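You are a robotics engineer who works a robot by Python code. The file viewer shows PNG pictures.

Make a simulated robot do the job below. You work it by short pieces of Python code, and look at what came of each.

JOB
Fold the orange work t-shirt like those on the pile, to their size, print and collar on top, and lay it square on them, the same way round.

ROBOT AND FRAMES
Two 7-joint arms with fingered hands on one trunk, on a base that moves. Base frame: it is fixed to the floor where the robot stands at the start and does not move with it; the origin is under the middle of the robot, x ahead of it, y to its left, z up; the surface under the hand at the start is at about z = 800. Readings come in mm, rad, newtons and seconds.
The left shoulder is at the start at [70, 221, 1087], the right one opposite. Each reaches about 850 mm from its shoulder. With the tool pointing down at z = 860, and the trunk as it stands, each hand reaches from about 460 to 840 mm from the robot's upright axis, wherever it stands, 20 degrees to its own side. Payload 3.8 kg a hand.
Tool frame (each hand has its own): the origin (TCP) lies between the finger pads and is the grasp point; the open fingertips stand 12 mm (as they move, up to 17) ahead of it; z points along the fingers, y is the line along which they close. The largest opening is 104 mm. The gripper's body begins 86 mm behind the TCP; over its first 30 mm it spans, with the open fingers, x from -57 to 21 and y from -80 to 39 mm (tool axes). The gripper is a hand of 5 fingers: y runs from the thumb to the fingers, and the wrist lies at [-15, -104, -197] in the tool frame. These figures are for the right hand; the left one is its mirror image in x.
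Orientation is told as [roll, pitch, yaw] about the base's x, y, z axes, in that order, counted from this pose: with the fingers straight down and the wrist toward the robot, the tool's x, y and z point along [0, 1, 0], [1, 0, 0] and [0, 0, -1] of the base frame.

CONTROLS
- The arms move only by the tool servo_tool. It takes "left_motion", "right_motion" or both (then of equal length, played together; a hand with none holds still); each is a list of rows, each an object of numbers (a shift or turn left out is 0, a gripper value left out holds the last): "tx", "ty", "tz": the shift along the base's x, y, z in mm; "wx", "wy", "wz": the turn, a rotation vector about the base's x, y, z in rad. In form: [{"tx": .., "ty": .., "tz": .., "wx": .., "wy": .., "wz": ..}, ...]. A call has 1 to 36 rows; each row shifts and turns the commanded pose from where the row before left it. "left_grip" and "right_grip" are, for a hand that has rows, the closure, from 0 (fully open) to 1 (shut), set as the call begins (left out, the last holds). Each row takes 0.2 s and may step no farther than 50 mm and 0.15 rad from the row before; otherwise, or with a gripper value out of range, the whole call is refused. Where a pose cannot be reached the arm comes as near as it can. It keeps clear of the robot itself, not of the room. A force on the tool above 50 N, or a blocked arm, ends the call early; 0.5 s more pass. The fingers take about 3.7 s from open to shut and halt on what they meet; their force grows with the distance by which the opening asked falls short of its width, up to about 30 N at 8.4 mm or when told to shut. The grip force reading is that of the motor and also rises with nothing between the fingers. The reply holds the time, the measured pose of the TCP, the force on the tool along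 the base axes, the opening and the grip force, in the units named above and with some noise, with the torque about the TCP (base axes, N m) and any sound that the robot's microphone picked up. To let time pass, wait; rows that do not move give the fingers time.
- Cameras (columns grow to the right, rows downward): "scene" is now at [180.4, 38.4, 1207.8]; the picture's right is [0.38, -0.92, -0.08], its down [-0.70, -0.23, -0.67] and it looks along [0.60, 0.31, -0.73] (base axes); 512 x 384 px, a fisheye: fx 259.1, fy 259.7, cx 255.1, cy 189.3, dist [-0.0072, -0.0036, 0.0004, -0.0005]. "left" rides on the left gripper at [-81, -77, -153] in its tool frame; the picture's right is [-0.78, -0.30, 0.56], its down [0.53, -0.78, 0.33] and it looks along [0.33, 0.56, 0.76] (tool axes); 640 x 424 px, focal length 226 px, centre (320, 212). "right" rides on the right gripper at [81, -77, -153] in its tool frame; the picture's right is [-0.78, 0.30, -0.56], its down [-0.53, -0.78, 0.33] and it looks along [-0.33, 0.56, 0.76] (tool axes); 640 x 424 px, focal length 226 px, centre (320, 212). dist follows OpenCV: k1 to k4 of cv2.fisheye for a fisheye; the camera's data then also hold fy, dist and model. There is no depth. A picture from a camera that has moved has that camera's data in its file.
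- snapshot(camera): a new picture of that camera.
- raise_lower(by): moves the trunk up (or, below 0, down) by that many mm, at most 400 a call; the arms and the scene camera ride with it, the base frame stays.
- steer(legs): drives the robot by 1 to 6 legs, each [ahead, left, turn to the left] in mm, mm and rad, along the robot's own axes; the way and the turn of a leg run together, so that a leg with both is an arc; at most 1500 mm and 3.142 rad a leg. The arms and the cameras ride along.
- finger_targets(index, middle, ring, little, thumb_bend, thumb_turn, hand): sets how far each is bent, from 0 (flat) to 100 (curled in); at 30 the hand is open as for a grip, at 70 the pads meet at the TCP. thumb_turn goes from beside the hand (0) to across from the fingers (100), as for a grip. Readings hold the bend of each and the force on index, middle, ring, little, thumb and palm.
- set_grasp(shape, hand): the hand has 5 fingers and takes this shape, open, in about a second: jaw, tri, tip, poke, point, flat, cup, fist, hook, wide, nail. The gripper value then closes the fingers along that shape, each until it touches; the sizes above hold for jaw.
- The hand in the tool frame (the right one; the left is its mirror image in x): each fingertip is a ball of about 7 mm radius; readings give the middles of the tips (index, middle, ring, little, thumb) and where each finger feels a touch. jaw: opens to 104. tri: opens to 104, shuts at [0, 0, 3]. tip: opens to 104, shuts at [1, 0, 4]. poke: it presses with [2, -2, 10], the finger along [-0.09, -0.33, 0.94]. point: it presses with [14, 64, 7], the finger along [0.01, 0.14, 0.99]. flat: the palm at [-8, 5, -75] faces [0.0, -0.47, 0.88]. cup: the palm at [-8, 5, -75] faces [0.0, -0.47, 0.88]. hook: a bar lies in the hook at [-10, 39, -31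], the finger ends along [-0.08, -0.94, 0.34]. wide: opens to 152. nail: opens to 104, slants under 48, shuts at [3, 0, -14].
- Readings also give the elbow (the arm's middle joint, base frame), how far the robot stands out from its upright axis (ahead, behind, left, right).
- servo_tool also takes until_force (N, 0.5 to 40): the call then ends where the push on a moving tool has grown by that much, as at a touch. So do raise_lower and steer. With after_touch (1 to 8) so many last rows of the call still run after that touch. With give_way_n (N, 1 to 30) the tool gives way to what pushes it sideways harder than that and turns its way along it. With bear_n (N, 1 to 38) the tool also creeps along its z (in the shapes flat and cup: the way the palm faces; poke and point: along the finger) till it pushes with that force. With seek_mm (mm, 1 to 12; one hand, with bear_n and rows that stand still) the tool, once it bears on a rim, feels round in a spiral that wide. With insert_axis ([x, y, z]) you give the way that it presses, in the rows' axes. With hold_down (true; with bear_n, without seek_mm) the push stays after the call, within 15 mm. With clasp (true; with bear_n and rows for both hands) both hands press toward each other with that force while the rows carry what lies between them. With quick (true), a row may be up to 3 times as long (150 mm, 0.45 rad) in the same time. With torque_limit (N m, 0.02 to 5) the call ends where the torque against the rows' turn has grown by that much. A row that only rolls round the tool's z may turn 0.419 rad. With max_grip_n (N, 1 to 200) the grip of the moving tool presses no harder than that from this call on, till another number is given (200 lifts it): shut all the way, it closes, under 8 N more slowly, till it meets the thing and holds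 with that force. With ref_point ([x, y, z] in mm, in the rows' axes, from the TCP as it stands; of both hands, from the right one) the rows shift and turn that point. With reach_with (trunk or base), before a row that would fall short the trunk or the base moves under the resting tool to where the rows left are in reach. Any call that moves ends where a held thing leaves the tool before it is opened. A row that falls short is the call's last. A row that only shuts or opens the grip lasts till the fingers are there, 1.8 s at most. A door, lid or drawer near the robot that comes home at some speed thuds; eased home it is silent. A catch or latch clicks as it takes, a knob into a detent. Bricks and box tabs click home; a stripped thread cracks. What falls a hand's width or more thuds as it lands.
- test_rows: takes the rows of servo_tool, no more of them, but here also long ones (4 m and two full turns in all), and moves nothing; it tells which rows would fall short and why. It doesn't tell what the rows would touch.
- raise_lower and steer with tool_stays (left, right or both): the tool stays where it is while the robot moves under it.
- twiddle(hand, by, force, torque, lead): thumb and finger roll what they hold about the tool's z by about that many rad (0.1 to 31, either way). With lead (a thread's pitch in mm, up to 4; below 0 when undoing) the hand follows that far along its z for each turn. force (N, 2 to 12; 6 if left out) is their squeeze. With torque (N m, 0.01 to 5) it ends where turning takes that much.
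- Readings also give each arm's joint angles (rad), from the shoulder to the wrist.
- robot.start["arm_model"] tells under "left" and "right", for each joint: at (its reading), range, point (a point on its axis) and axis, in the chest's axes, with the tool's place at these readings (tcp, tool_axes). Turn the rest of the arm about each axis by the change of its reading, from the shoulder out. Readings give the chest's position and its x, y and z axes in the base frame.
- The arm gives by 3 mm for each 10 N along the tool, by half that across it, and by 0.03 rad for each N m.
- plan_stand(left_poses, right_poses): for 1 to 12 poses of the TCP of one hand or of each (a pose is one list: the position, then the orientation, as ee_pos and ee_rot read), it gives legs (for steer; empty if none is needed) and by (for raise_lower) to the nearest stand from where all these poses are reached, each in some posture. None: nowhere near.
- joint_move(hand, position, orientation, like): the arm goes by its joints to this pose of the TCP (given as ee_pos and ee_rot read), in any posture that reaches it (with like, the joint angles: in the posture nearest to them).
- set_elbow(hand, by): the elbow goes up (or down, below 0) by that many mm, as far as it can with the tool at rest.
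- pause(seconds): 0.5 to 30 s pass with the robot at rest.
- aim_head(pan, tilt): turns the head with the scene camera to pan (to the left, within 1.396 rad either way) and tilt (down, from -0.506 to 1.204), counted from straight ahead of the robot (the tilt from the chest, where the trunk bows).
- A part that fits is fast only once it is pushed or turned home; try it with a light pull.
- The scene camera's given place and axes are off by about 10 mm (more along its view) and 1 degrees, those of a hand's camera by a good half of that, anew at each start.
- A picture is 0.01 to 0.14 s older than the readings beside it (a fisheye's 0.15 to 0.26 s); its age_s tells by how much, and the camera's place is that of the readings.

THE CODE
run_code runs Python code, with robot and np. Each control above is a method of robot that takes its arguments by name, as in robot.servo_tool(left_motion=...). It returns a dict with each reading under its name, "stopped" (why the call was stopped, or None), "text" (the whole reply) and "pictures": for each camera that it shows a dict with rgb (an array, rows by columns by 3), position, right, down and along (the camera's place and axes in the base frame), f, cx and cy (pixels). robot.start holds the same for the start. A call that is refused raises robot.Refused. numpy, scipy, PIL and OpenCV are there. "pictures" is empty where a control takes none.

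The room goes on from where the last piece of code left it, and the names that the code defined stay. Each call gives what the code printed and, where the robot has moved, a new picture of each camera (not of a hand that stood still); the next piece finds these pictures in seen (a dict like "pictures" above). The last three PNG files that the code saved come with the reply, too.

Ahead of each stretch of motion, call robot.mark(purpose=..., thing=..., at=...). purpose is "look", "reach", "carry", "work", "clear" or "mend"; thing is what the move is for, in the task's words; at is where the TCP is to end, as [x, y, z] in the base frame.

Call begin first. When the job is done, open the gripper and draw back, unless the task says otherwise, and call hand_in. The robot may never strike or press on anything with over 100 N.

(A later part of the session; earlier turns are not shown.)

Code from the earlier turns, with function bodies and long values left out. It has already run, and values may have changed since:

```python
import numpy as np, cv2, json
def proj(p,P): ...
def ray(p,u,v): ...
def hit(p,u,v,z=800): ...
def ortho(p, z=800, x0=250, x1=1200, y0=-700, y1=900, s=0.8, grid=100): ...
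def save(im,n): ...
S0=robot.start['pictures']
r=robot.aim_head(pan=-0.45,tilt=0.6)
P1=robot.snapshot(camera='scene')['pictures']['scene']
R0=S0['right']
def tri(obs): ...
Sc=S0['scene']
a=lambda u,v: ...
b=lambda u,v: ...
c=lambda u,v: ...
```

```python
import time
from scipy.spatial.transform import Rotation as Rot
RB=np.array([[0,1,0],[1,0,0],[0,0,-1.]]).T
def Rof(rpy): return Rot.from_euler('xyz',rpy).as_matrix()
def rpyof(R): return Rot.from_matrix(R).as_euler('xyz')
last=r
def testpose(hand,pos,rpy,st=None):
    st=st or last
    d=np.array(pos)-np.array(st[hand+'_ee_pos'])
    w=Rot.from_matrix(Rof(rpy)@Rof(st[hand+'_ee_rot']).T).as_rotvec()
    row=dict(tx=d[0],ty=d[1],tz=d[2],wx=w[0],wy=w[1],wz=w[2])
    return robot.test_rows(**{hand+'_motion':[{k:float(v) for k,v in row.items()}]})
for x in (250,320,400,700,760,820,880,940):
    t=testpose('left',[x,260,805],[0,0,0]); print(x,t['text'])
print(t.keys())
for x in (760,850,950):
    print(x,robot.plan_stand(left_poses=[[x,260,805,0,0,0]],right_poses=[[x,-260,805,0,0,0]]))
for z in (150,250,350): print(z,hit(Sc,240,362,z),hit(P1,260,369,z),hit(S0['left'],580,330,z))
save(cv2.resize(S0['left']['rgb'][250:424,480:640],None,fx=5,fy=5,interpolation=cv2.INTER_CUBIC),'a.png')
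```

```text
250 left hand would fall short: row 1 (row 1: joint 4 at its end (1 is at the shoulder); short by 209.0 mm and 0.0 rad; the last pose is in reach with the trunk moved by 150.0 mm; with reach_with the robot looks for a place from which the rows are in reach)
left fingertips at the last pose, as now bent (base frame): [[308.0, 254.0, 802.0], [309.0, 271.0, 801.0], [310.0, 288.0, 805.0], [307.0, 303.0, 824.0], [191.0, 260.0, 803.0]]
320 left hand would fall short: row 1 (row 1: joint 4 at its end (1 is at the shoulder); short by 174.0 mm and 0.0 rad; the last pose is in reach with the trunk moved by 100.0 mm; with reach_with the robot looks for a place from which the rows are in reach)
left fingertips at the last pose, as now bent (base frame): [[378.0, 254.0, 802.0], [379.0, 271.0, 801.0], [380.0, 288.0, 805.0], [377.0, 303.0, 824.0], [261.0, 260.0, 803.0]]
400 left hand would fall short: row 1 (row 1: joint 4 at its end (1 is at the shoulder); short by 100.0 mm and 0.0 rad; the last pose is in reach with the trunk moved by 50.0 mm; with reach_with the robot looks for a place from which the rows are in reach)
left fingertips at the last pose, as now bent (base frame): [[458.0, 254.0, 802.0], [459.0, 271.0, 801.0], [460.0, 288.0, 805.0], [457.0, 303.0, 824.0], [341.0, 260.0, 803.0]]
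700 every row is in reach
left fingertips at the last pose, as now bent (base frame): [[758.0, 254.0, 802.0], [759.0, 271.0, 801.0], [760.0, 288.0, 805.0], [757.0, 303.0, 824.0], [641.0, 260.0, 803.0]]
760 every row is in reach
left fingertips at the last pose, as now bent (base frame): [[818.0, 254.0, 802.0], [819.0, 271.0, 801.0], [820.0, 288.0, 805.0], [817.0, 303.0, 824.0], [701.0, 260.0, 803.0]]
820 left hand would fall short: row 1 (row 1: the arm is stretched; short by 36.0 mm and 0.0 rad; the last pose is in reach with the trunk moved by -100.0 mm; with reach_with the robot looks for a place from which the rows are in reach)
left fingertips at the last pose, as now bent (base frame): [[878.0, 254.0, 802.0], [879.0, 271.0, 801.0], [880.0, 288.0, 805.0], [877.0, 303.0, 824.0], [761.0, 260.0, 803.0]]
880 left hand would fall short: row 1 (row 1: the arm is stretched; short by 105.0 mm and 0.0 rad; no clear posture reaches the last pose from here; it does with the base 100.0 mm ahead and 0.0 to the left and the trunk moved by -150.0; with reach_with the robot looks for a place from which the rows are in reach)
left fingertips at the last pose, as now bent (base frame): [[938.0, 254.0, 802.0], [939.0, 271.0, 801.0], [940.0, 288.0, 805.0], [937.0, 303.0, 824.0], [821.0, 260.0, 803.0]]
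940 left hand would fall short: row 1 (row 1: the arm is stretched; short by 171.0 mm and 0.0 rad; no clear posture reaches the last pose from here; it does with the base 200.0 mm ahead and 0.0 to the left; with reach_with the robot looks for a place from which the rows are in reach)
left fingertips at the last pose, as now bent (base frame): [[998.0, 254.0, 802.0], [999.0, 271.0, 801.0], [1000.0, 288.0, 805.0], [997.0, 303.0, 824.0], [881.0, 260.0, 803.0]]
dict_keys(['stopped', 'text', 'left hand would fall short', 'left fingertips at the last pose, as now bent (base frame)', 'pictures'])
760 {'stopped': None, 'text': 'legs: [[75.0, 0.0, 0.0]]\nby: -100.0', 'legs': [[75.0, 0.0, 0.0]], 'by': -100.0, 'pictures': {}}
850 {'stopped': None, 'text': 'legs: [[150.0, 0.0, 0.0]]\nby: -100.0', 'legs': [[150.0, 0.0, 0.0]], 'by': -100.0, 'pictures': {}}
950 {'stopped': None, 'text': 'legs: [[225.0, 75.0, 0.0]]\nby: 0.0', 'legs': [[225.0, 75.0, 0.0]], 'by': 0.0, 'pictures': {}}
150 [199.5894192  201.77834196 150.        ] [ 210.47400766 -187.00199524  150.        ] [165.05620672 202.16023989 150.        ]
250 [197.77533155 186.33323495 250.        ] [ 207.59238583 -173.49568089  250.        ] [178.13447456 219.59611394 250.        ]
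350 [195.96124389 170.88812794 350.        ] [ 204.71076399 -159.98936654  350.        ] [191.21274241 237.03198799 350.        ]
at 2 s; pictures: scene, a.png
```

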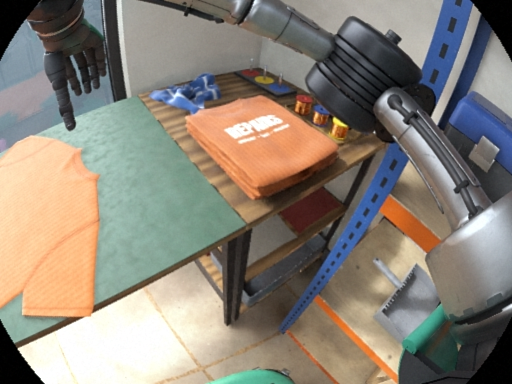

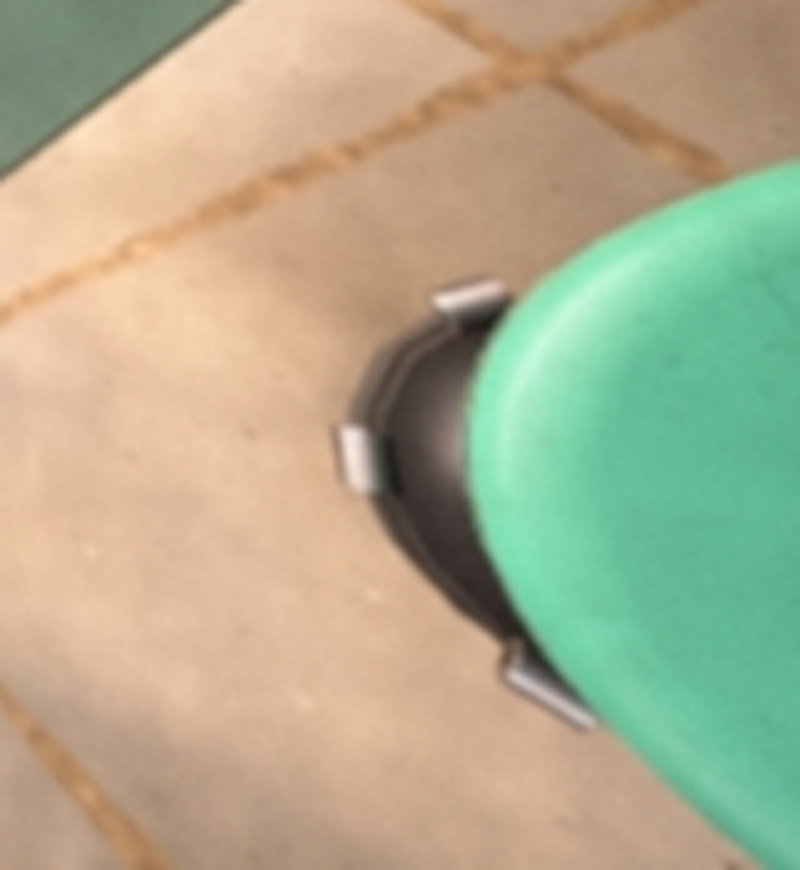

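```python
L0=S0['left']
# table edge points
E=np.array([hit(Sc,u,v) for u,v in [(38,216),(100,231),(170,247),(320,263),(441,264)]]); print(E.round())
E2=np.array([hit(R0,u,v) for u,v in [(100,411),(200,407),(327,402.4)]]); print(E2.round())
E3=np.array([hit(L0,u,v) for u,v in [(300,423),(480,282),(600,194)]]); print(E3.round())
TH=np.radians(12.3)
TR=Rof([0,0,TH])
def T2B(p): return TR@np.array(p,float)
def B2T(p): return TR.T@np.array(p,float)
def camT(p):
    q=dict(p)
    for k in ('position','right','down','along'): q[k]=B2T(p[k])
    return q
print([B2T(e).round() for e in np.vstack([E,E2,E3])])
save(ortho(camT(Sc),x0=330,x1=1150,y0=-300,y1=800,s=1.1,grid=50),'a.png')
save(ortho(camT(L0),x0=330,x1=1150,y0=-300,y1=800,s=1.1,grid=50),'b.png')
save(ortho(camT(R0),x0=330,x1=1150,y0=-300,y1=800,s=1.1,grid=50),'c.png')
# shelf post as vertical line
for p,pts in ((P1,[(708,830),(800,690),(900,540),(985,400),(1105,160),(1140,30)]),):
    for u,v in pts:
        d=B2T(ray(p,u/2.5,v/2.5)); o=B2T(p['position']); t=(-444-o[1])/d[1]; print((o+t*d).round())
for u,v in [(380,370),(440,354),(505,330)]:
    d=B2T(ray(Sc,u,v)); o=B2T(Sc['position']); t=(-444-o[1])/d[1]; print('sc',(o+t*d).round())
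for u,v in [(362,405),(385,413),(410,422)]:
    d=B2T(ray(R0,u,v)); o=B2T(R0['position']); t=(-444-o[1])/d[1]; print('r',(o+t*d).round())
```

```text
[[ 226.  771.  800.]
 [ 289.  499.  800.]
 [ 326.  311.  800.]
 [ 391.   38.  800.]
 [ 447. -200.  800.]]
[[ 381.  123.  800.]
 [ 405.   18.  800.]
 [ 452. -190.  800.]]
[[244. 715. 800.]
 [327. 367. 800.]
 [361. 206. 800.]]
[array([385., 705., 800.]), array([388., 426., 800.]), array([385., 234., 800.]), array([390., -46., 800.]), array([ 394., -290.,  800.]), array([399.,  39., 800.]), array([400., -69., 800.]), array([ 401., -282.,  800.]), array([390., 647., 800.]), array([398., 289., 800.]), array([397., 124., 800.])]
[ 241. -444.    3.]
[ 258. -444.  599.]
[ 255. -444.  863.]
[ 250. -444. 1006.]
[ 242. -444. 1174.]
[ 245. -444. 1250.]
sc [ 247. -444.   27.]
sc [ 247. -444.  526.]
sc [ 241. -444.  795.]
r [ 374. -444.  719.]
r [ 378. -444.  788.]
r [ 380. -444.  849.]
at 2 s; pictures: a.png, b.png, c.png
```

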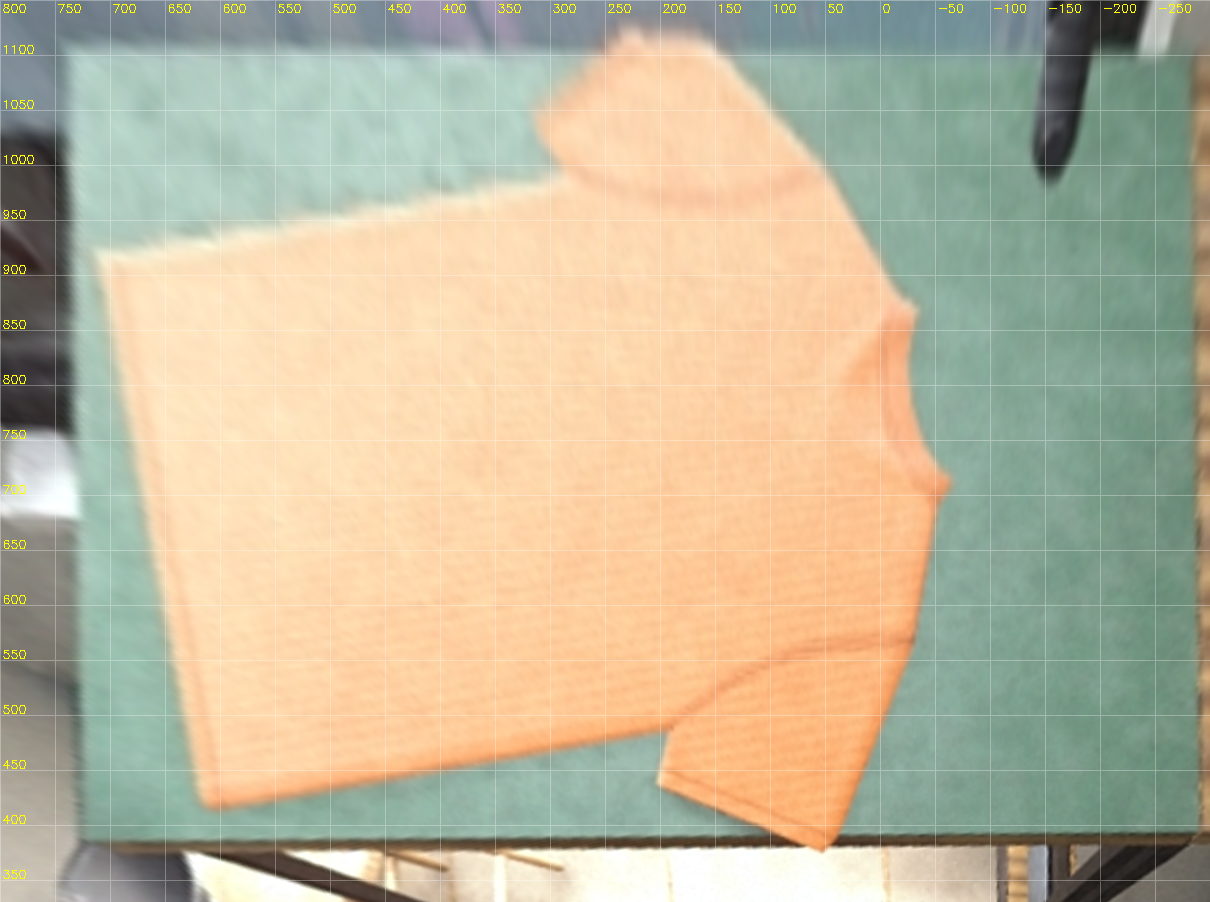

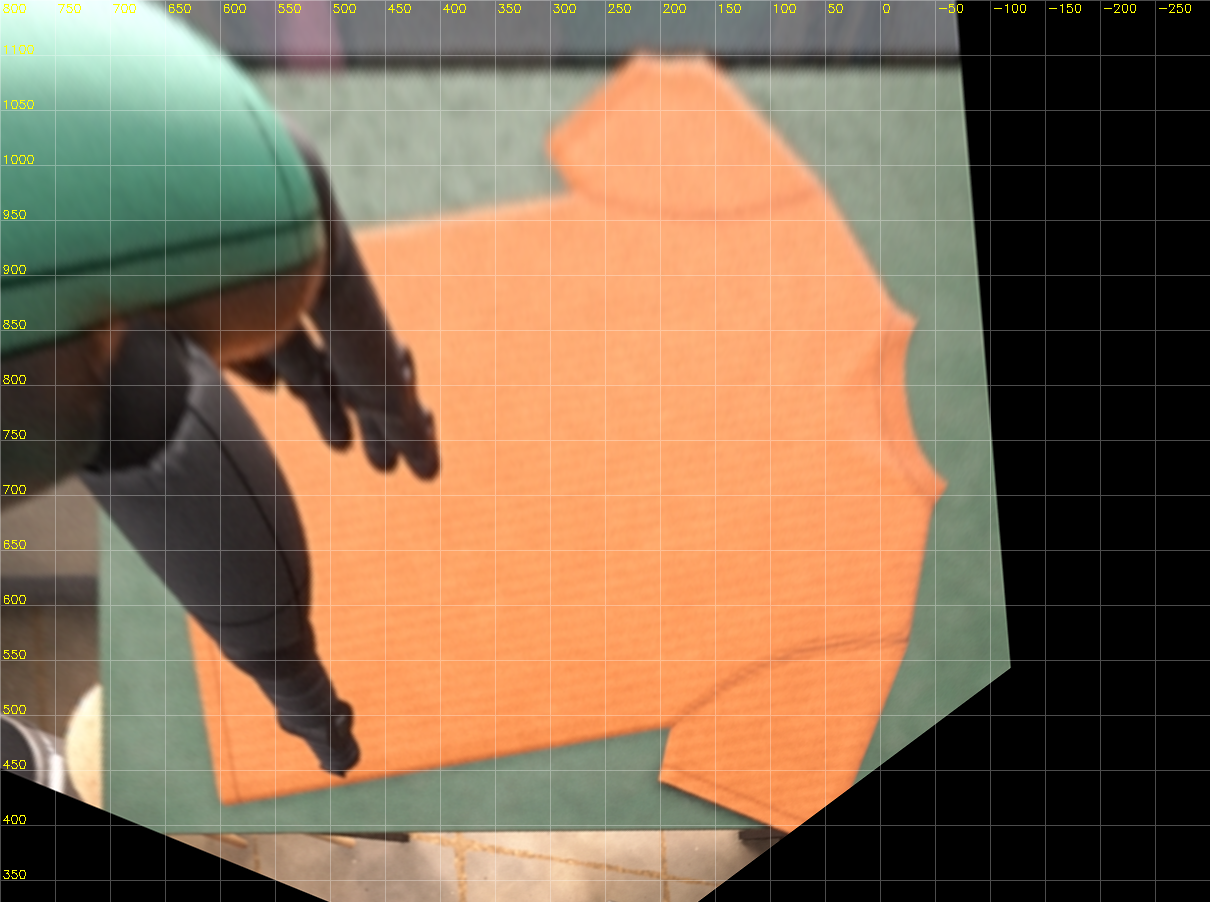

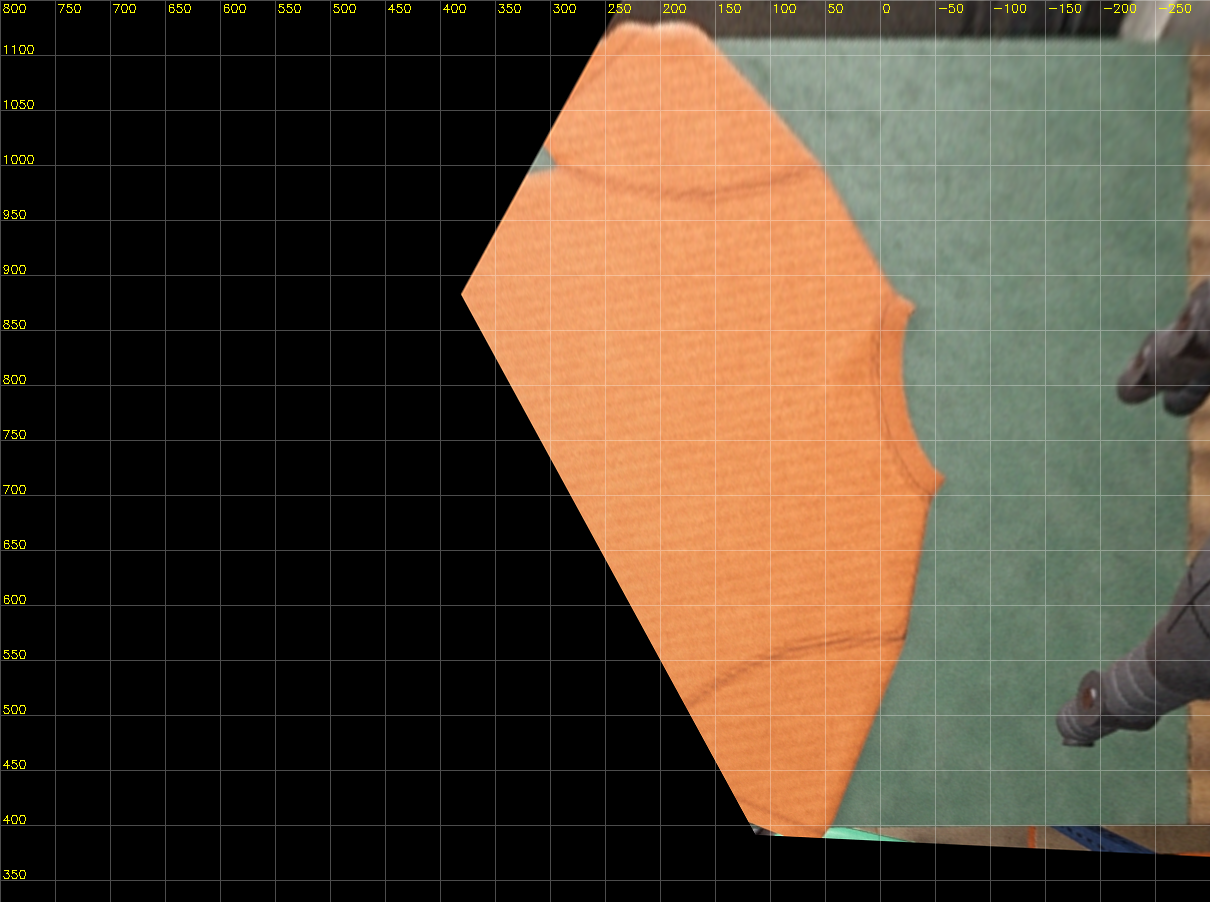

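```python
from scipy.optimize import least_squares
AM=robot.start['arm_model']
def rv(w):
    th=np.linalg.norm(w)
    if th<1e-12: return np.eye(3)
    k=w/th;K=np.array([[0,-k[2],k[1]],[k[2],0,-k[0]],[-k[1],k[0],0]])
    return np.eye(3)+np.sin(th)*K+(1-np.cos(th))*K@K
for h in AM:
    for k in ('at','range','point','axis','tcp','tool_axes'): AM[h][k]=np.array(AM[h][k],float)
    AM[h]['axis']/=np.linalg.norm(AM[h]['axis'],axis=1)[:,None]
def fk(h,q):
    m=AM[h];R=np.eye(3);t=np.zeros(3);pts=[];axs=[]
    for i in range(7):
        p=m['point'][i];pts.append(R@p+t);axs.append(R@m['axis'][i])
        Ri=rv(m['axis'][i]*(q[i]-m['at'][i]))
        t=R@(p-Ri@p)+t;R=R@Ri
    return R@m['tcp']+t,R@m['tool_axes'].T,np.array(pts),np.array(axs)
def chest(st): return np.array(st['chest position']),np.array(st['chest axes']).T
def ik(h,pos,Rt,q0,ch,n=60):
    # pos,Rt (tool axes as columns) in the frame of ch
    c,Rc=ch;p=Rc.T@(np.array(pos)-c);Rd=Rc.T@Rt;q=np.array(q0,float);lo,hi=AM[h]['range'].T
    for i in range(n):
        x,R,P,A=fk(h,q)
        e=np.r_[(p-x)/300,Rot.from_matrix(Rd@R.T).as_rotvec()]
        if np.linalg.norm(e)<1e-3: break
        J=np.vstack([np.cross(A,x-P).T/300,A.T])
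        for it in range(2):
            dq=J.T@np.linalg.solve(J@J.T+2e-3*np.eye(6),e)
            blk=((q+dq>hi-.03)&(dq>0))|((q+dq<lo+.03)&(dq<0))
            if not blk.any():break
            J=J.copy();J[:,blk]=0
        dq*=min(1,.4/max(1e-9,abs(dq).max()))
        q=np.clip(q+dq,lo+.03,hi-.03)
    return q,np.linalg.norm(e[:3])*300,np.linalg.norm(e[3:]),(Rc@P.T).T+c
ch0=chest(robot.start)
for h in AM:
    x,R,P,A=fk(h,AM[h]['at']);print(h,ch0[1]@x+ch0[0],np.linalg.norm(P[3]-P[1]),np.linalg.norm(P[5]-P[3]),np.linalg.norm(P[6]-P[5]),R.T@(P[5]-x),R.T@(P[6]-x))
    for e in (.05,1,2,2.5):
        q=AM[h]['at'].copy();q[3]=e;P=fk(h,q)[2];print(e,np.linalg.norm(P[5]-P[1]))
for yaw in (0,-.8,-1.57):
  for x in (250,300,350,400,450,700,750,800):
    q,ep,er,P=ik('left',[x,260,812],Rof([0,0,yaw])@RB,AM['left']['at'],ch0)
    print(yaw,x,round(ep),round(er,2),q.round(2),P[3].round())
```

```text
left [ 374.82679  462.36495 1022.09328] 293.45371014863656 329.2771628886522 54.98527075499399 [  15.00672 -104.48326 -197.25902] [  14.9669   -71.38166 -153.35544]
0.05 621.187784527689
1 572.6568368978208
2 385.93991656736307
2.5 253.956470309036
right [ 563.23263   51.95511 1060.86992] 293.4507284025719 329.29199808073076 54.981542357413 [ -15.04101 -104.45815 -197.24927] [ -15.01792  -71.35429 -153.35145]
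0.05 621.2079818852538
1 572.6210929404608
2 385.85497487788155
2.5 253.85543055577284
0 250 161 0.38 [-0.2   0.43  0.65  2.14  1.08 -1.57 -0.24] [-13. 362. 843.]
0 300 137 0.32 [-0.66  1.45  0.57  2.14  1.33 -0.91  0.46] [  72.  513. 1056.]
0 350 109 0.24 [-0.85  1.69  0.75  2.14  1.23 -0.87  0.75] [ 128.  509. 1095.]
0 400 78 0.17 [-0.77  1.82  0.67  2.14  1.13 -0.85  0.95] [ 159.  499. 1119.]
0 450 0 0.0 [-0.49  1.79  0.38  2.37  0.79 -0.91  1.26] [ 139.  504. 1126.]
0 700 0 0.0 [-1.12  2.46  0.93  1.28  1.44 -0.63  0.77] [ 309.  387. 1127.]
0 750 0 0.0 [ 1.25  0.38 -0.58  0.91  0.58 -1.13  0.19] [321. 314. 967.]
0 800 7 0.01 [ 1.55  0.16 -0.6   0.25  0.63 -0.88 -0.02] [ 359.  251. 1043.]
-0.8 250 106 0.26 [-0.22  0.5   0.66  2.14  1.45 -1.72 -0.85] [-14. 378. 854.]
-0.8 300 84 0.21 [-0.24  0.83  0.47  2.14  1.52 -1.42 -0.66] [ 12. 447. 909.]
-0.8 350 0 0.0 [-0.58  1.02  0.62  2.47  1.35 -1.1  -0.33] [-11. 479. 973.]
-0.8 400 0 0.0 [-0.37  1.25  0.41  2.31  1.4  -0.99 -0.26] [  48.  502. 1004.]
-0.8 450 0 0.0 [-0.3   1.77  0.19  2.15  1.71 -0.57 -0.26] [ 126.  506. 1127.]
-0.8 700 8 0.01 [-1.12  2.54  0.76  0.97  2.73 -0.69 -1.  ] [ 320.  371. 1126.]
-0.8 750 10 0.02 [ 1.48  0.31 -0.58  0.39  1.16 -1.18 -0.98] [ 348.  296. 1026.]
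-0.8 800 62 0.14 [ 1.39  0.53 -0.92  0.81  1.38 -1.01 -0.72] [ 321.  348. 1003.]
-1.57 250 64 0.16 [-0.23  0.87  0.44  2.14  1.74 -1.73 -1.24] [ 18. 452. 915.]
-1.57 300 0 0.0 [-0.37  0.99  0.51  2.36  1.7  -1.51 -1.1 ] [  9. 473. 949.]
-1.57 350 0 0.0 [-0.19  1.27  0.27  2.2   1.83 -1.31 -1.12] [  66.  502. 1002.]
-1.57 400 0 0.0 [ 0.36  1.25 -0.23  2.02  1.83 -1.34 -1.12] [113. 496. 995.]
-1.57 450 0 0.0 [-0.65  2.03  0.47  1.83  2.52 -0.89 -1.51] [ 194.  477. 1159.]
-1.57 700 210 0.49 [-0.29  1.66  0.32  2.04  1.86 -0.69 -1.14] [ 111.  511. 1103.]
-1.57 750 74 0.18 [ 1.46  0.55 -1.02  0.75  1.69 -1.37 -1.48] [ 324.  351. 1019.]
-1.57 800 136 0.33 [ 1.62  0.79 -1.48  1.14  1.95 -1.01 -1.32] [ 294.  407. 1051.]
at 2 s; pictures: none, as the robot has not moved
```

```python
def pB(X,Y,z,yaw=0,pitch=0,roll=0):
    R=TR@Rof([0,pitch,0])@Rof([roll,0,0])@Rof([0,0,yaw])
    return [float(v) for v in np.r_[T2B([X,Y,z]),rpyof(R)]]
Lp=[pB(453,578,812,.17),pB(400,615,840),pB(463,615,900),pB(560,615,825,0,.4)]
Rp=[pB(432,60,812,.17),pB(295,110,850),pB(463,110,970),pB(650,110,825,0,.4)]
print(robot.plan_stand(left_poses=Lp,right_poses=Rp)['text'])
# same, as if I stood at Xr,Yr square to the table
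def rel(p,Xr,Yr,hd=0):
    Rr=Rof([0,0,TH+hd]);o=T2B([Xr,Yr,0])
    return [float(v) for v in np.r_[Rr.T@(np.array(p[:3])-o),rpyof(Rr.T@Rof(p[3:]))]]
for Xr in (-60,0,40):
    print(Xr,robot.plan_stand(left_poses=[rel(p,Xr,340) for p in Lp],right_poses=[rel(p,Xr,340) for p in Rp])['text'])
for h,ps in (('left',Lp),('right',Rp)):
    for p in ps:
        q=rel(p,0,340);print(h,np.round(q,2),testpose(h,q[:3],q[3:])['text'].split('\n')[0])
```

```text
legs: [[0.0, 525.0, 0.0], [0.0, 0.0, 0.524]]
by: 100.0
-60 legs: [[150.0, 225.0, 0.0], [0.0, 0.0, 0.262]]
by: 0.0
0 legs: [[75.0, 225.0, 0.0], [0.0, 0.0, 0.262]]
by: 0.0
40 legs: [[75.0, 150.0, 0.0], [0.0, 0.0, 0.524]]
by: 0.0
left [4.53e+02 2.38e+02 8.12e+02 0.00e+00 0.00e+00 1.70e-01] every row is in reach
left [400. 275. 840.   0.   0.   0.] left hand would fall short: row 1 (row 1: joint 4 at its end (1 is at the shoulder); short by 66.0 mm and 0.0 rad; the last pose is in reach with the trunk moved by 50.0 mm; with reach_with the robot looks for a place from which the rows are in reach)
left [463. 275. 900.   0.   0.   0.] every row is in reach
left [ 5.60e+02  2.75e+02  8.25e+02 -0.00e+00  4.00e-01 -0.00e+00] every row is in reach
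right [ 4.32e+02 -2.80e+02  8.12e+02  0.00e+00  0.00e+00  1.70e-01] every row is in reach
right [ 295. -230.  850.    0.    0.    0.] right hand would fall short: row 1 (row 1: joint 4 at its end (1 is at the shoulder); short by 181.0 mm and 0.0 rad; the last pose is in reach with the trunk moved by 150.0 mm; with reach_with the robot looks for a place from which the rows are in reach)
right [ 463. -230.  970.    0.    0.    0.] every row is in reach
right [ 6.50e+02 -2.30e+02  8.25e+02 -0.00e+00  4.00e-01 -0.00e+00] every row is in reach
at 2 s; pictures: scene
```

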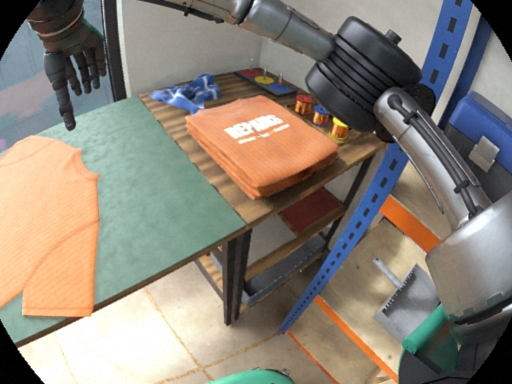

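```python
robot.mark(purpose="look",thing="floor on the way to the t-shirt",at=[563,52,1060])
last=robot.aim_head(pan=1.25,tilt=0.7)
P2=robot.snapshot(camera='scene')['pictures']['scene']
save(ortho(camT(P2),z=0,x0=-700,x1=800,y0=0,y1=1800,s=0.6,grid=200),'a.png')
```

```text
at 4 s; pictures: scene, a.png
```

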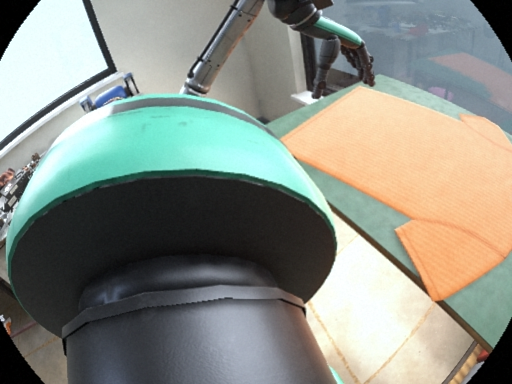

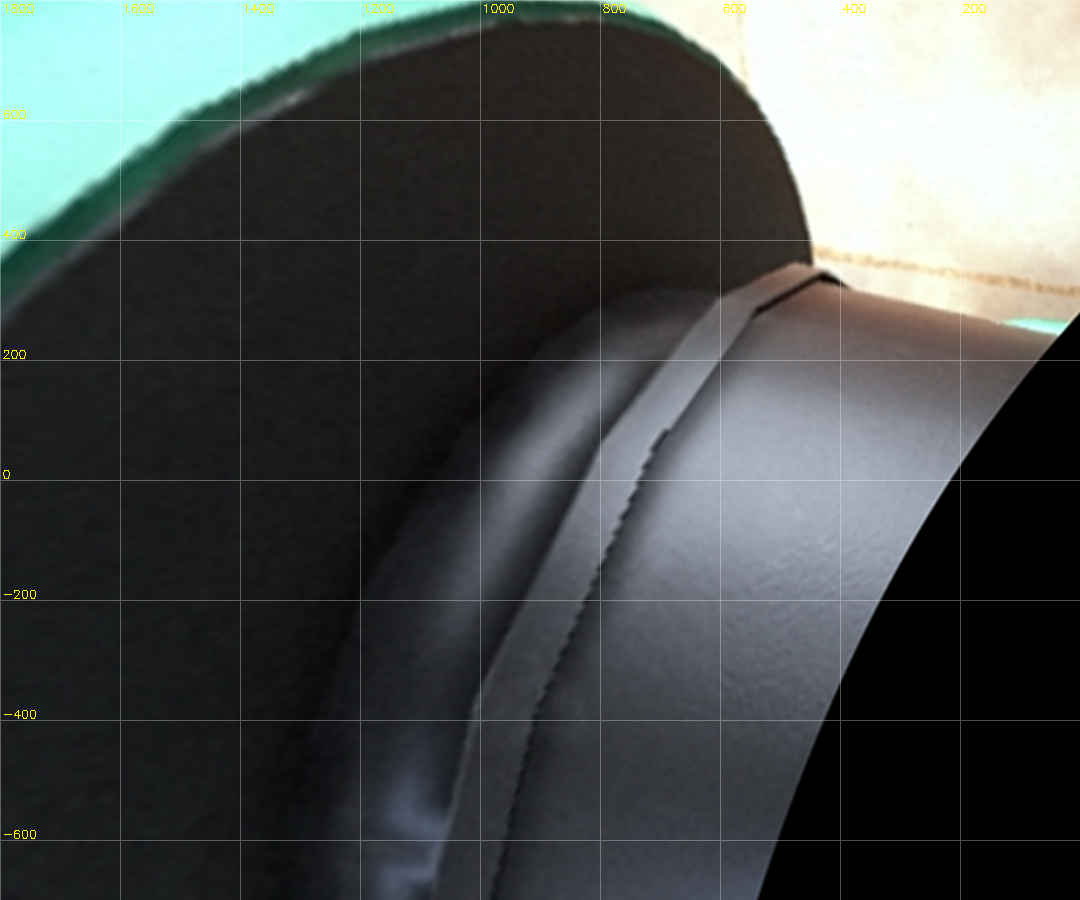

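```python
def leg_to(Xr,Yr,hd,st):
    x,y,h=st['robot x, y, heading'];d=Rof([0,0,h]).T@(T2B([Xr,Yr,0])-np.array([x,y,0]));th=TH+hd-h
    if abs(th)<1e-4: return [float(d[0]),float(d[1]),0.]
    M=np.array([[np.sin(th),-(1-np.cos(th))],[1-np.cos(th),np.sin(th)]])/th
    a=np.linalg.solve(M,d[:2]);return [float(a[0]),float(a[1]),float(th)]
def show(st):
    print('t',st['time'],'stopped',st['stopped'])
    for h in ('left','right'):
        print(h,'T',B2T(st[h+'_ee_pos']).round(1),'rpyT',rpyof(TR.T@Rof(st[h+'_ee_rot'])).round(3),'F',st[h+'_ft_force'],'w',st[h+'_grip_width'],'gf',st[h+'_finger_force'],'ff',st[h+'_finger forces'],'q',st[h+'_joint angles'],'elb',B2T(st[h+'_elbow']).round())
    x,y,hh=st['robot x, y, heading'];print('base',B2T([x,y,0]).round(1),round(hh-TH,3),'chest',B2T(st['chest position']).round(),np.round(st['chest axes'][0],3),st['trunk travel left (down, up)'],st['stands out'])
robot.mark(purpose="reach",thing="near hem corner and sleeve of the t-shirt",at=pB(453,578,812)[:3])
last=robot.aim_head(pan=0.0,tilt=0.85)
last=robot.steer(legs=[leg_to(-20,340,0,last)]);show(last)
last=robot.raise_lower(by=140);show(last)
def snap(c): return robot.snapshot(camera=c)['pictures'][c]
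P3=snap('scene')
save(ortho(camT(P3),x0=330,x1=1150,y0=-300,y1=800,s=1.1,grid=50),'a.png')
```

```text
t 8.9 stopped None
left T [ 359.5  798.7 1021.9] rpyT [ 0.003  0.009 -0.013] F [-0.1, -0.1, 0.1] w 103.8 gf 0.0 ff [0.1, 0.1, 0.0, 0.0, 0.1, 0.0] q [-0.279, 1.131, 1.206, 2.136, 1.436, -1.702, 0.147] elb [ 18. 837. 995.]
right T [ 544.5  386.7 1060.6] rpyT [ 0.002 -0.007 -0.013] F [0.1, -0.3, -0.1] w 103.8 gf 0.0 ff [0.1, 0.1, 0.1, 0.1, 0.0, 0.1] q [1.932, 0.208, -1.253, 1.497, -2.084, 1.716, -1.967] elb [ 335.   83. 1140.]
base [-19.8 340.2   0. ] -0.013 chest [  12.  339. 1096.] [ 0.957  0.2   -0.211] [-172.0, 285.0] [640.0, 360.0, 560.0, 330.0]
t 11.2 stopped None
left T [ 359.8  798.9 1160.1] rpyT [ 0.002  0.012 -0.011] F [0.1, -0.1, 0.0] w 103.8 gf 0.0 ff [0.0, 0.1, 0.0, 0.0, 0.1, 0.0] q [0.068, 1.072, 0.738, 2.046, 1.23, -1.794, 0.115] elb [  35.  827. 1117.]
right T [ 544.9  386.9 1198.8] rpyT [-0.001 -0.004 -0.011] F [0.1, 0.0, 0.2] w 103.8 gf 0.0 ff [0.0, 0.0, 0.0, 0.0, 0.0, 0.1] q [1.923, 0.187, -1.497, 1.318, -1.909, 1.492, -2.007] elb [ 284.   91. 1326.]
base [-19.8 340.2   0. ] -0.013 chest [ -32.  340. 1241.] [ 0.977  0.204 -0.057] [-312.0, 145.0] [640.0, 360.0, 550.0, 330.0]
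at 11 s; pictures: scene, right, left, a.png
```

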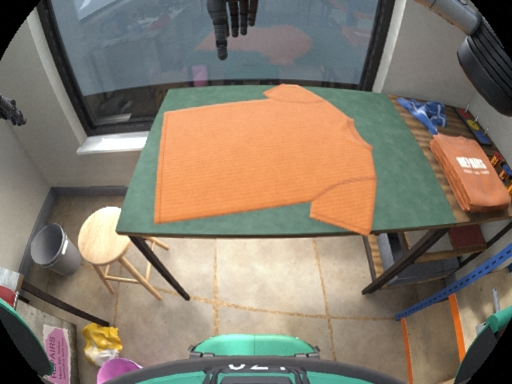

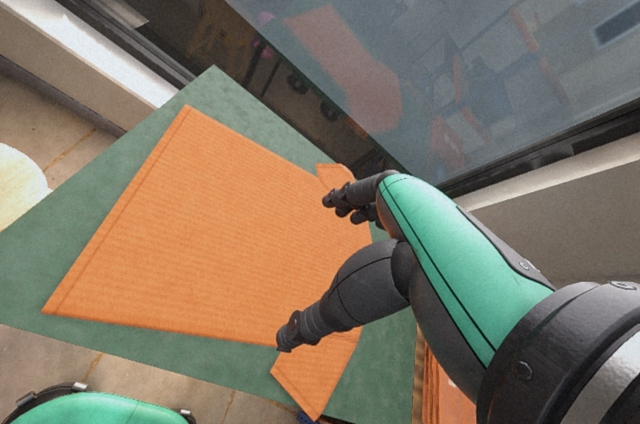

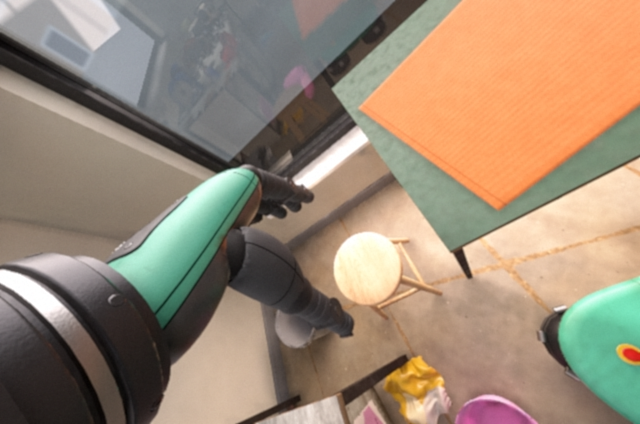

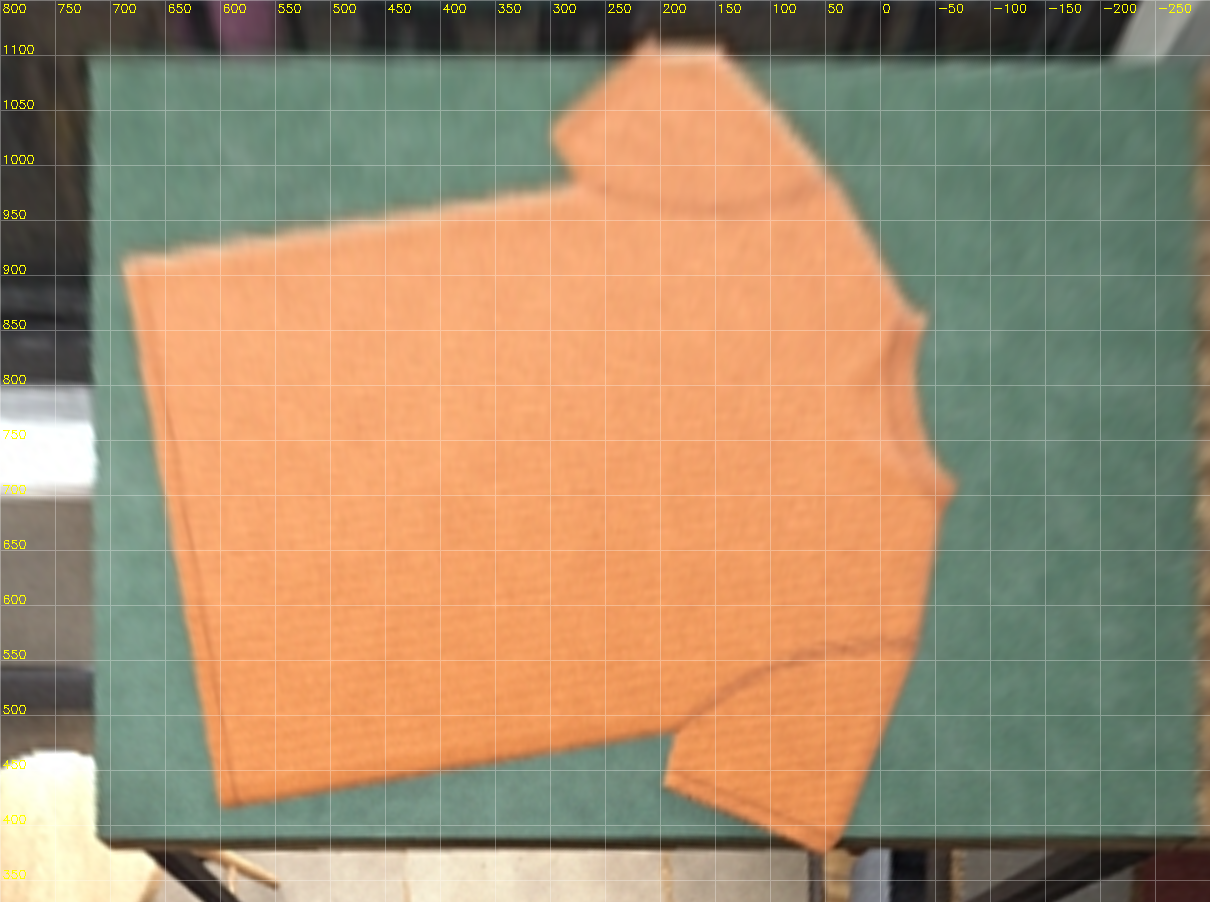

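```python
print('bucket',B2T(hit(P3,140,366,150)).round(),B2T(hit(P3,140,366,300)).round(),'bench leg',B2T(hit(P3,108,326,0)).round())
from scipy.interpolate import CubicSpline, PchipInterpolator
from scipy.spatial.transform import Slerp, RotationSpline
def cur(h,st=None):
    st=st or last; return list(st[h+'_ee_pos'])+list(st[h+'_ee_rot'])
def rows_of(poses):
    out=[]
    for a,b in zip(poses[:-1],poses[1:]):
        d=np.array(b[:3])-np.array(a[:3]);w=Rot.from_matrix(Rof(b[3:])@Rof(a[3:]).T).as_rotvec()
        out.append(dict(zip(('tx','ty','tz','wx','wy','wz'),map(float,np.r_[d,w]))))
    return out
def dense(wps,n,ease=True,ts=None):
    wps=np.array(wps,float);ts=np.linspace(0,1,len(wps)) if ts is None else np.array(ts,float)
    u=np.linspace(0,1,n+1)
    if ease: u=0.55*u+0.45*(3*u**2-2*u**3)
    u=np.clip(u,0,1)
    P=PchipInterpolator(ts,wps[:,:3])(u);Rs=Slerp(ts,Rot.from_euler('xyz',wps[:,3:]))(u).as_euler('xyz')
    return np.c_[P,Rs]
def mk(n,left=None,right=None,ease=True,ts=None):
    kw={}
    for h,w in (('left',left),('right',right)):
        if w is not None: kw[h+'_motion']=rows_of(dense([cur(h)]+list(w),n,ease,ts))
    return kw
def maxstep(kw): return {k:(round(max(np.linalg.norm([r['tx'],r['ty'],r['tz']]) for r in v),1),round(max(np.linalg.norm([r['wx'],r['wy'],r['wz']]) for r in v),3)) for k,v in kw.items() if k.endswith('motion')}
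Lp=[pB(453,574,880,.17),pB(453,574,812,.17),pB(450,580,850,.17),pB(390,615,845),pB(463,615,900),pB(560,615,825,0,.5)]
Rp=[pB(432,58,880,.17),pB(432,58,812,.17),pB(425,65,850,.17),pB(285,110,850),pB(463,110,970),pB(640,110,825,0,.4)]
print(robot.test_rows(left_motion=rows_of([cur('left')]+Lp),right_motion=rows_of([cur('right')]+Rp))['text'])
R3=snap('right');L3=snap('left')
save(ortho(camT(R3),x0=330,x1=1150,y0=-300,y1=800,s=1.1,grid=50),'a.png')
save(ortho(camT(L3),x0=330,x1=1150,y0=-300,y1=800,s=1.1,grid=50),'b.png')
```

```text
bucket [ 17. 864. 150.] [ 27. 799. 300.] bench leg [ 198. 1154.    0.]
right hand would fall short: row 4, 6 (row 4: joint 5 at its end (1 is at the shoulder); short by 48.0 mm and 0.052 rad; the last pose is in reach with the trunk moved by -150.0 mm; with reach_with the robot looks for a place from which the rows are in reach)
left fingertips at the last pose, as now bent (base frame): [[465.0, 725.0, 797.0], [462.0, 741.0, 795.0], [461.0, 758.0, 798.0], [464.0, 774.0, 817.0], [364.0, 709.0, 853.0]]
right fingertips at the last pose, as now bent (base frame): [[651.0, 261.0, 802.0], [655.0, 244.0, 800.0], [660.0, 228.0, 804.0], [669.0, 214.0, 822.0], [547.0, 232.0, 848.0]]
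at 11 s; pictures: scene, a.png, b.png
```

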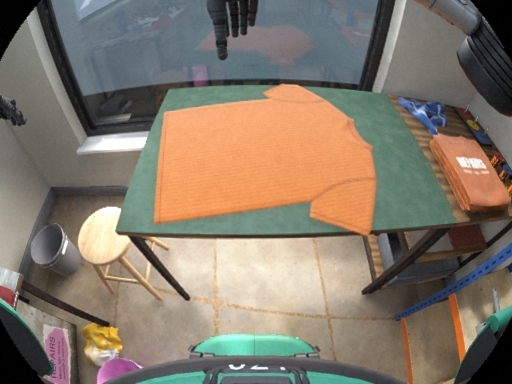

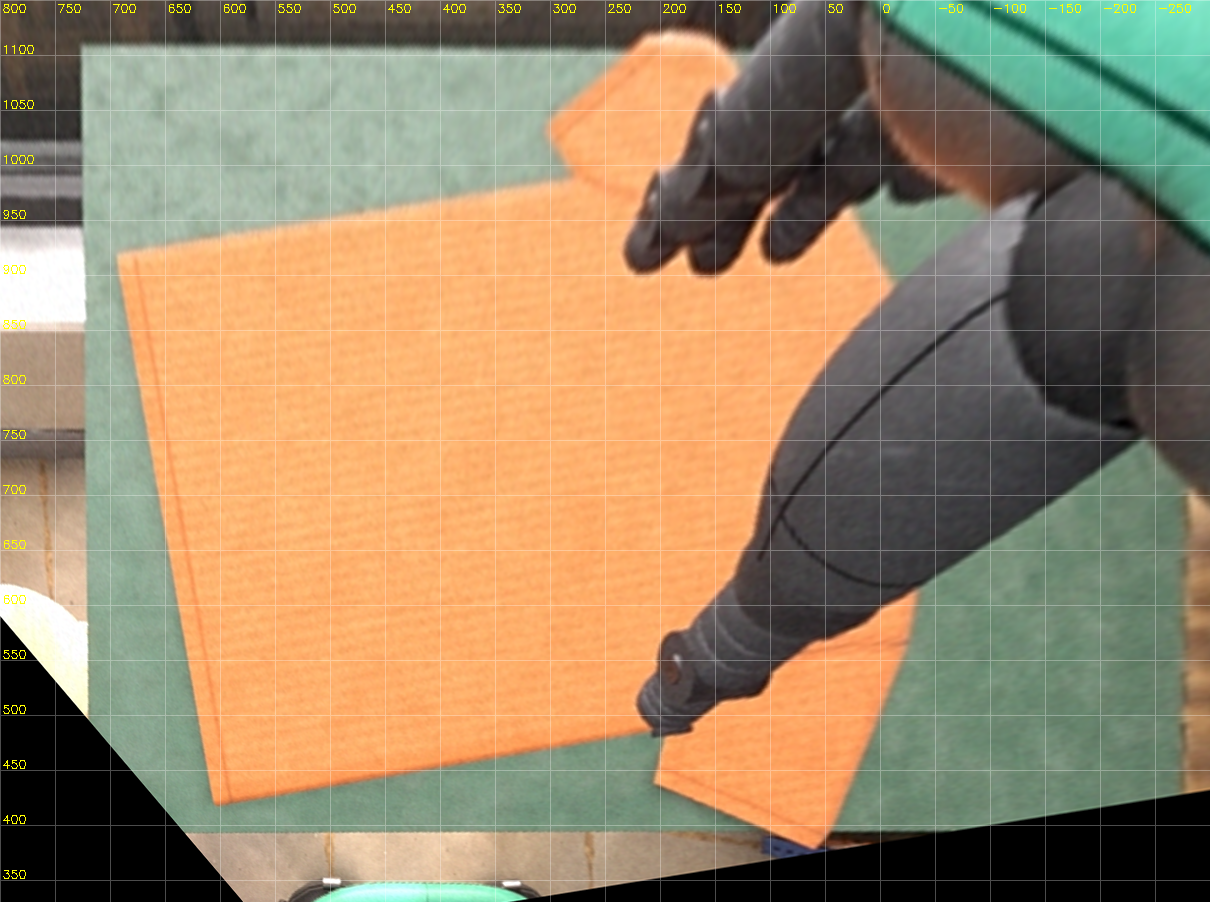

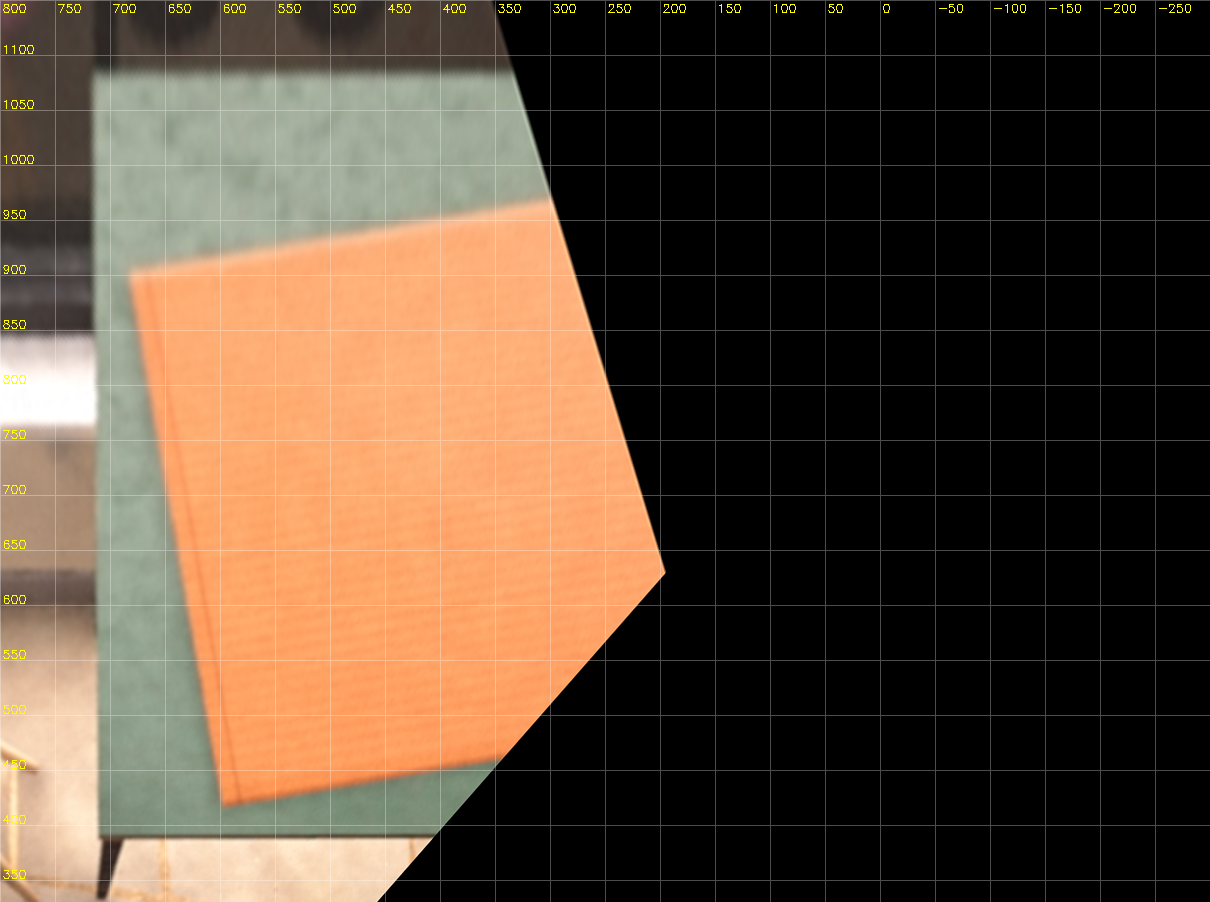

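```python
def RT(p): return Rof(p[3:])@RB
pr=pB(436,60,910,.17)
q,ep,er,P=ik('right',pr[:3],RT(pr),[0.1,0.7,0.2,1.9,1.0,-1.2,0.3],chest(last));print(q.round(2),ep,er,B2T(P[3]).round())
robot.mark(purpose="reach",thing="near sleeve of the t-shirt",at=pB(432,58,812)[:3])
last=robot.joint_move(hand='right',position=pr[:3],orientation=pr[3:],like=[float(v) for v in q]);show(last)
robot.mark(purpose="reach",thing="near hem corner and sleeve of the t-shirt",at=pB(452,572,812)[:3])
kw=mk(12,left=[pB(452,572,865,.17)],right=[pB(434,58,865,.17)]);print(maxstep(kw))
last=robot.servo_tool(**kw,left_grip=0.55,right_grip=0.55);show(last)
print(last['left_fingertips'],last['right_fingertips'])
```

```text
[ 0.07  0.77 -0.09  2.08  0.66 -1.25  0.25] 0.004512075761750265 1.1453187470319703e-05 [  36.  -83. 1028.]
t 15.9 stopped None
left T [ 359.2  798.8 1161.7] rpyT [ 0.002  0.01  -0.011] F [-0.1, 0.1, 0.0] w 103.8 gf 0.0 ff [0.0, 0.0, 0.0, 0.1, 0.0, 0.0] q [0.072, 1.075, 0.74, 2.044, 1.236, -1.796, 0.117] elb [  35.  827. 1117.]
right T [435.6  59.8 909.5] rpyT [-0.002  0.002  0.173] F [0.1, -0.2, -0.1] w 103.8 gf 0.2 ff [0.1, 0.1, 0.1, 0.1, 0.0, 0.0] q [0.072, 0.789, -0.105, 2.079, 0.667, -1.243, 0.264] elb [  36.  -87. 1031.]
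base [-19.8 340.2   0. ] -0.013 chest [ -33.  340. 1240.] [ 0.977  0.204 -0.057] [-312.0, 145.0] [530.0, 360.0, 550.0, 500.0]
{'left_motion': (np.float64(39.1), np.float64(0.018)), 'right_motion': (np.float64(4.5), np.float64(0.0))}
t 19.0 stopped None
left T [452.1 571.2 864.6] rpyT [ 0.002 -0.004  0.166] F [0.0, 0.2, 0.2] w 46.5 gf 0.0 ff [0.0, 0.1, 0.0, 0.1, 0.0, 0.0] q [0.164, 0.651, -0.363, 2.023, 0.236, -1.33, 0.737] elb [  64.  728. 1004.]
right T [434.2  58.4 865. ] rpyT [-0.004 -0.005  0.164] F [-0.2, 0.2, 0.1] w 47.7 gf 0.1 ff [0.1, 0.1, 0.1, 0.1, 0.0, 0.0] q [0.012, 0.756, -0.136, 2.014, 0.599, -1.126, 0.248] elb [  23.  -79. 1022.]
base [-19.8 340.2   0. ] -0.013 chest [ -33.  340. 1240.] [ 0.977  0.204 -0.057] [-312.0, 145.0] [540.0, 360.0, 470.0, 500.0]
[[-6.0, 32.3, 4.0], [11.6, 30.2, 4.4], [27.1, 31.7, 0.0], [41.6, 33.4, -12.9], [0.3, -31.5, 2.8]] [[6.3, 29.8, 4.1], [-10.9, 31.0, 3.8], [-26.3, 31.4, 0.1], [-41.5, 33.8, -12.4], [0.3, -31.6, 3.4]]
at 19 s; pictures: scene, right, left
```

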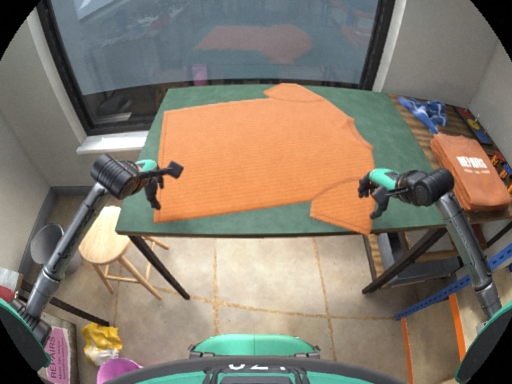

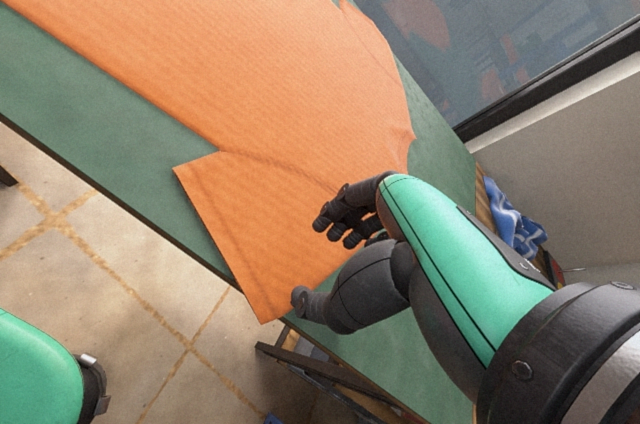

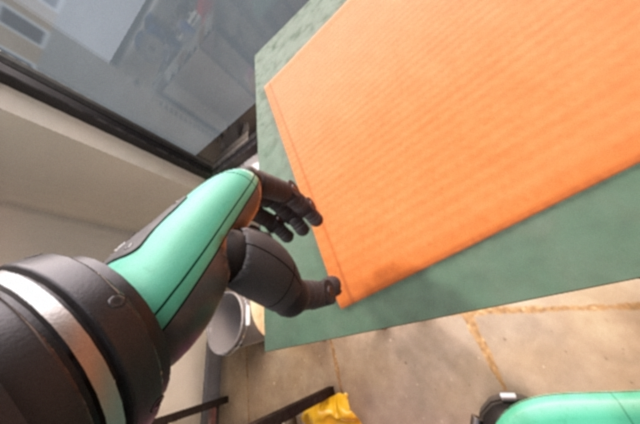

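```python
def tips(h,st=None):
    st=st or last;p=cur(h,st);return np.array([B2T(np.array(p[:3])+RT(p)@np.array(t)) for t in st[h+'_fingertips']])
def local(cam,h,z=802,half=130,s=3.5,c=None,pic=None):
    p=pic or snap(cam);c=B2T(last[h+'_ee_pos']) if c is None else c
    x0,x1,y0,y1=c[0]-half,c[0]+half,c[1]-half,c[1]+half
    im=ortho(camT(p),z=z,x0=x0,x1=x1,y0=y0,y1=y1,s=s,grid=20)
    for t in tips(h): cv2.circle(im,(int((y1-t[1])*s),int((x1-t[0])*s)),int(7*s),(0,0,255),1)
    return im
save(local('left','left'),'a.png');save(local('right','right'),'b.png')
print(tips('left').round(),tips('right').round())
```

```text
[[485. 571. 861.]
 [480. 588. 860.]
 [479. 603. 865.]
 [478. 618. 878.]
 [421. 566. 862.]] [[463.  70. 861.]
 [467.  53. 861.]
 [469.  38. 865.]
 [474.  23. 878.]
 [403.  54. 861.]]
at 19 s; pictures: a.png, b.png
```

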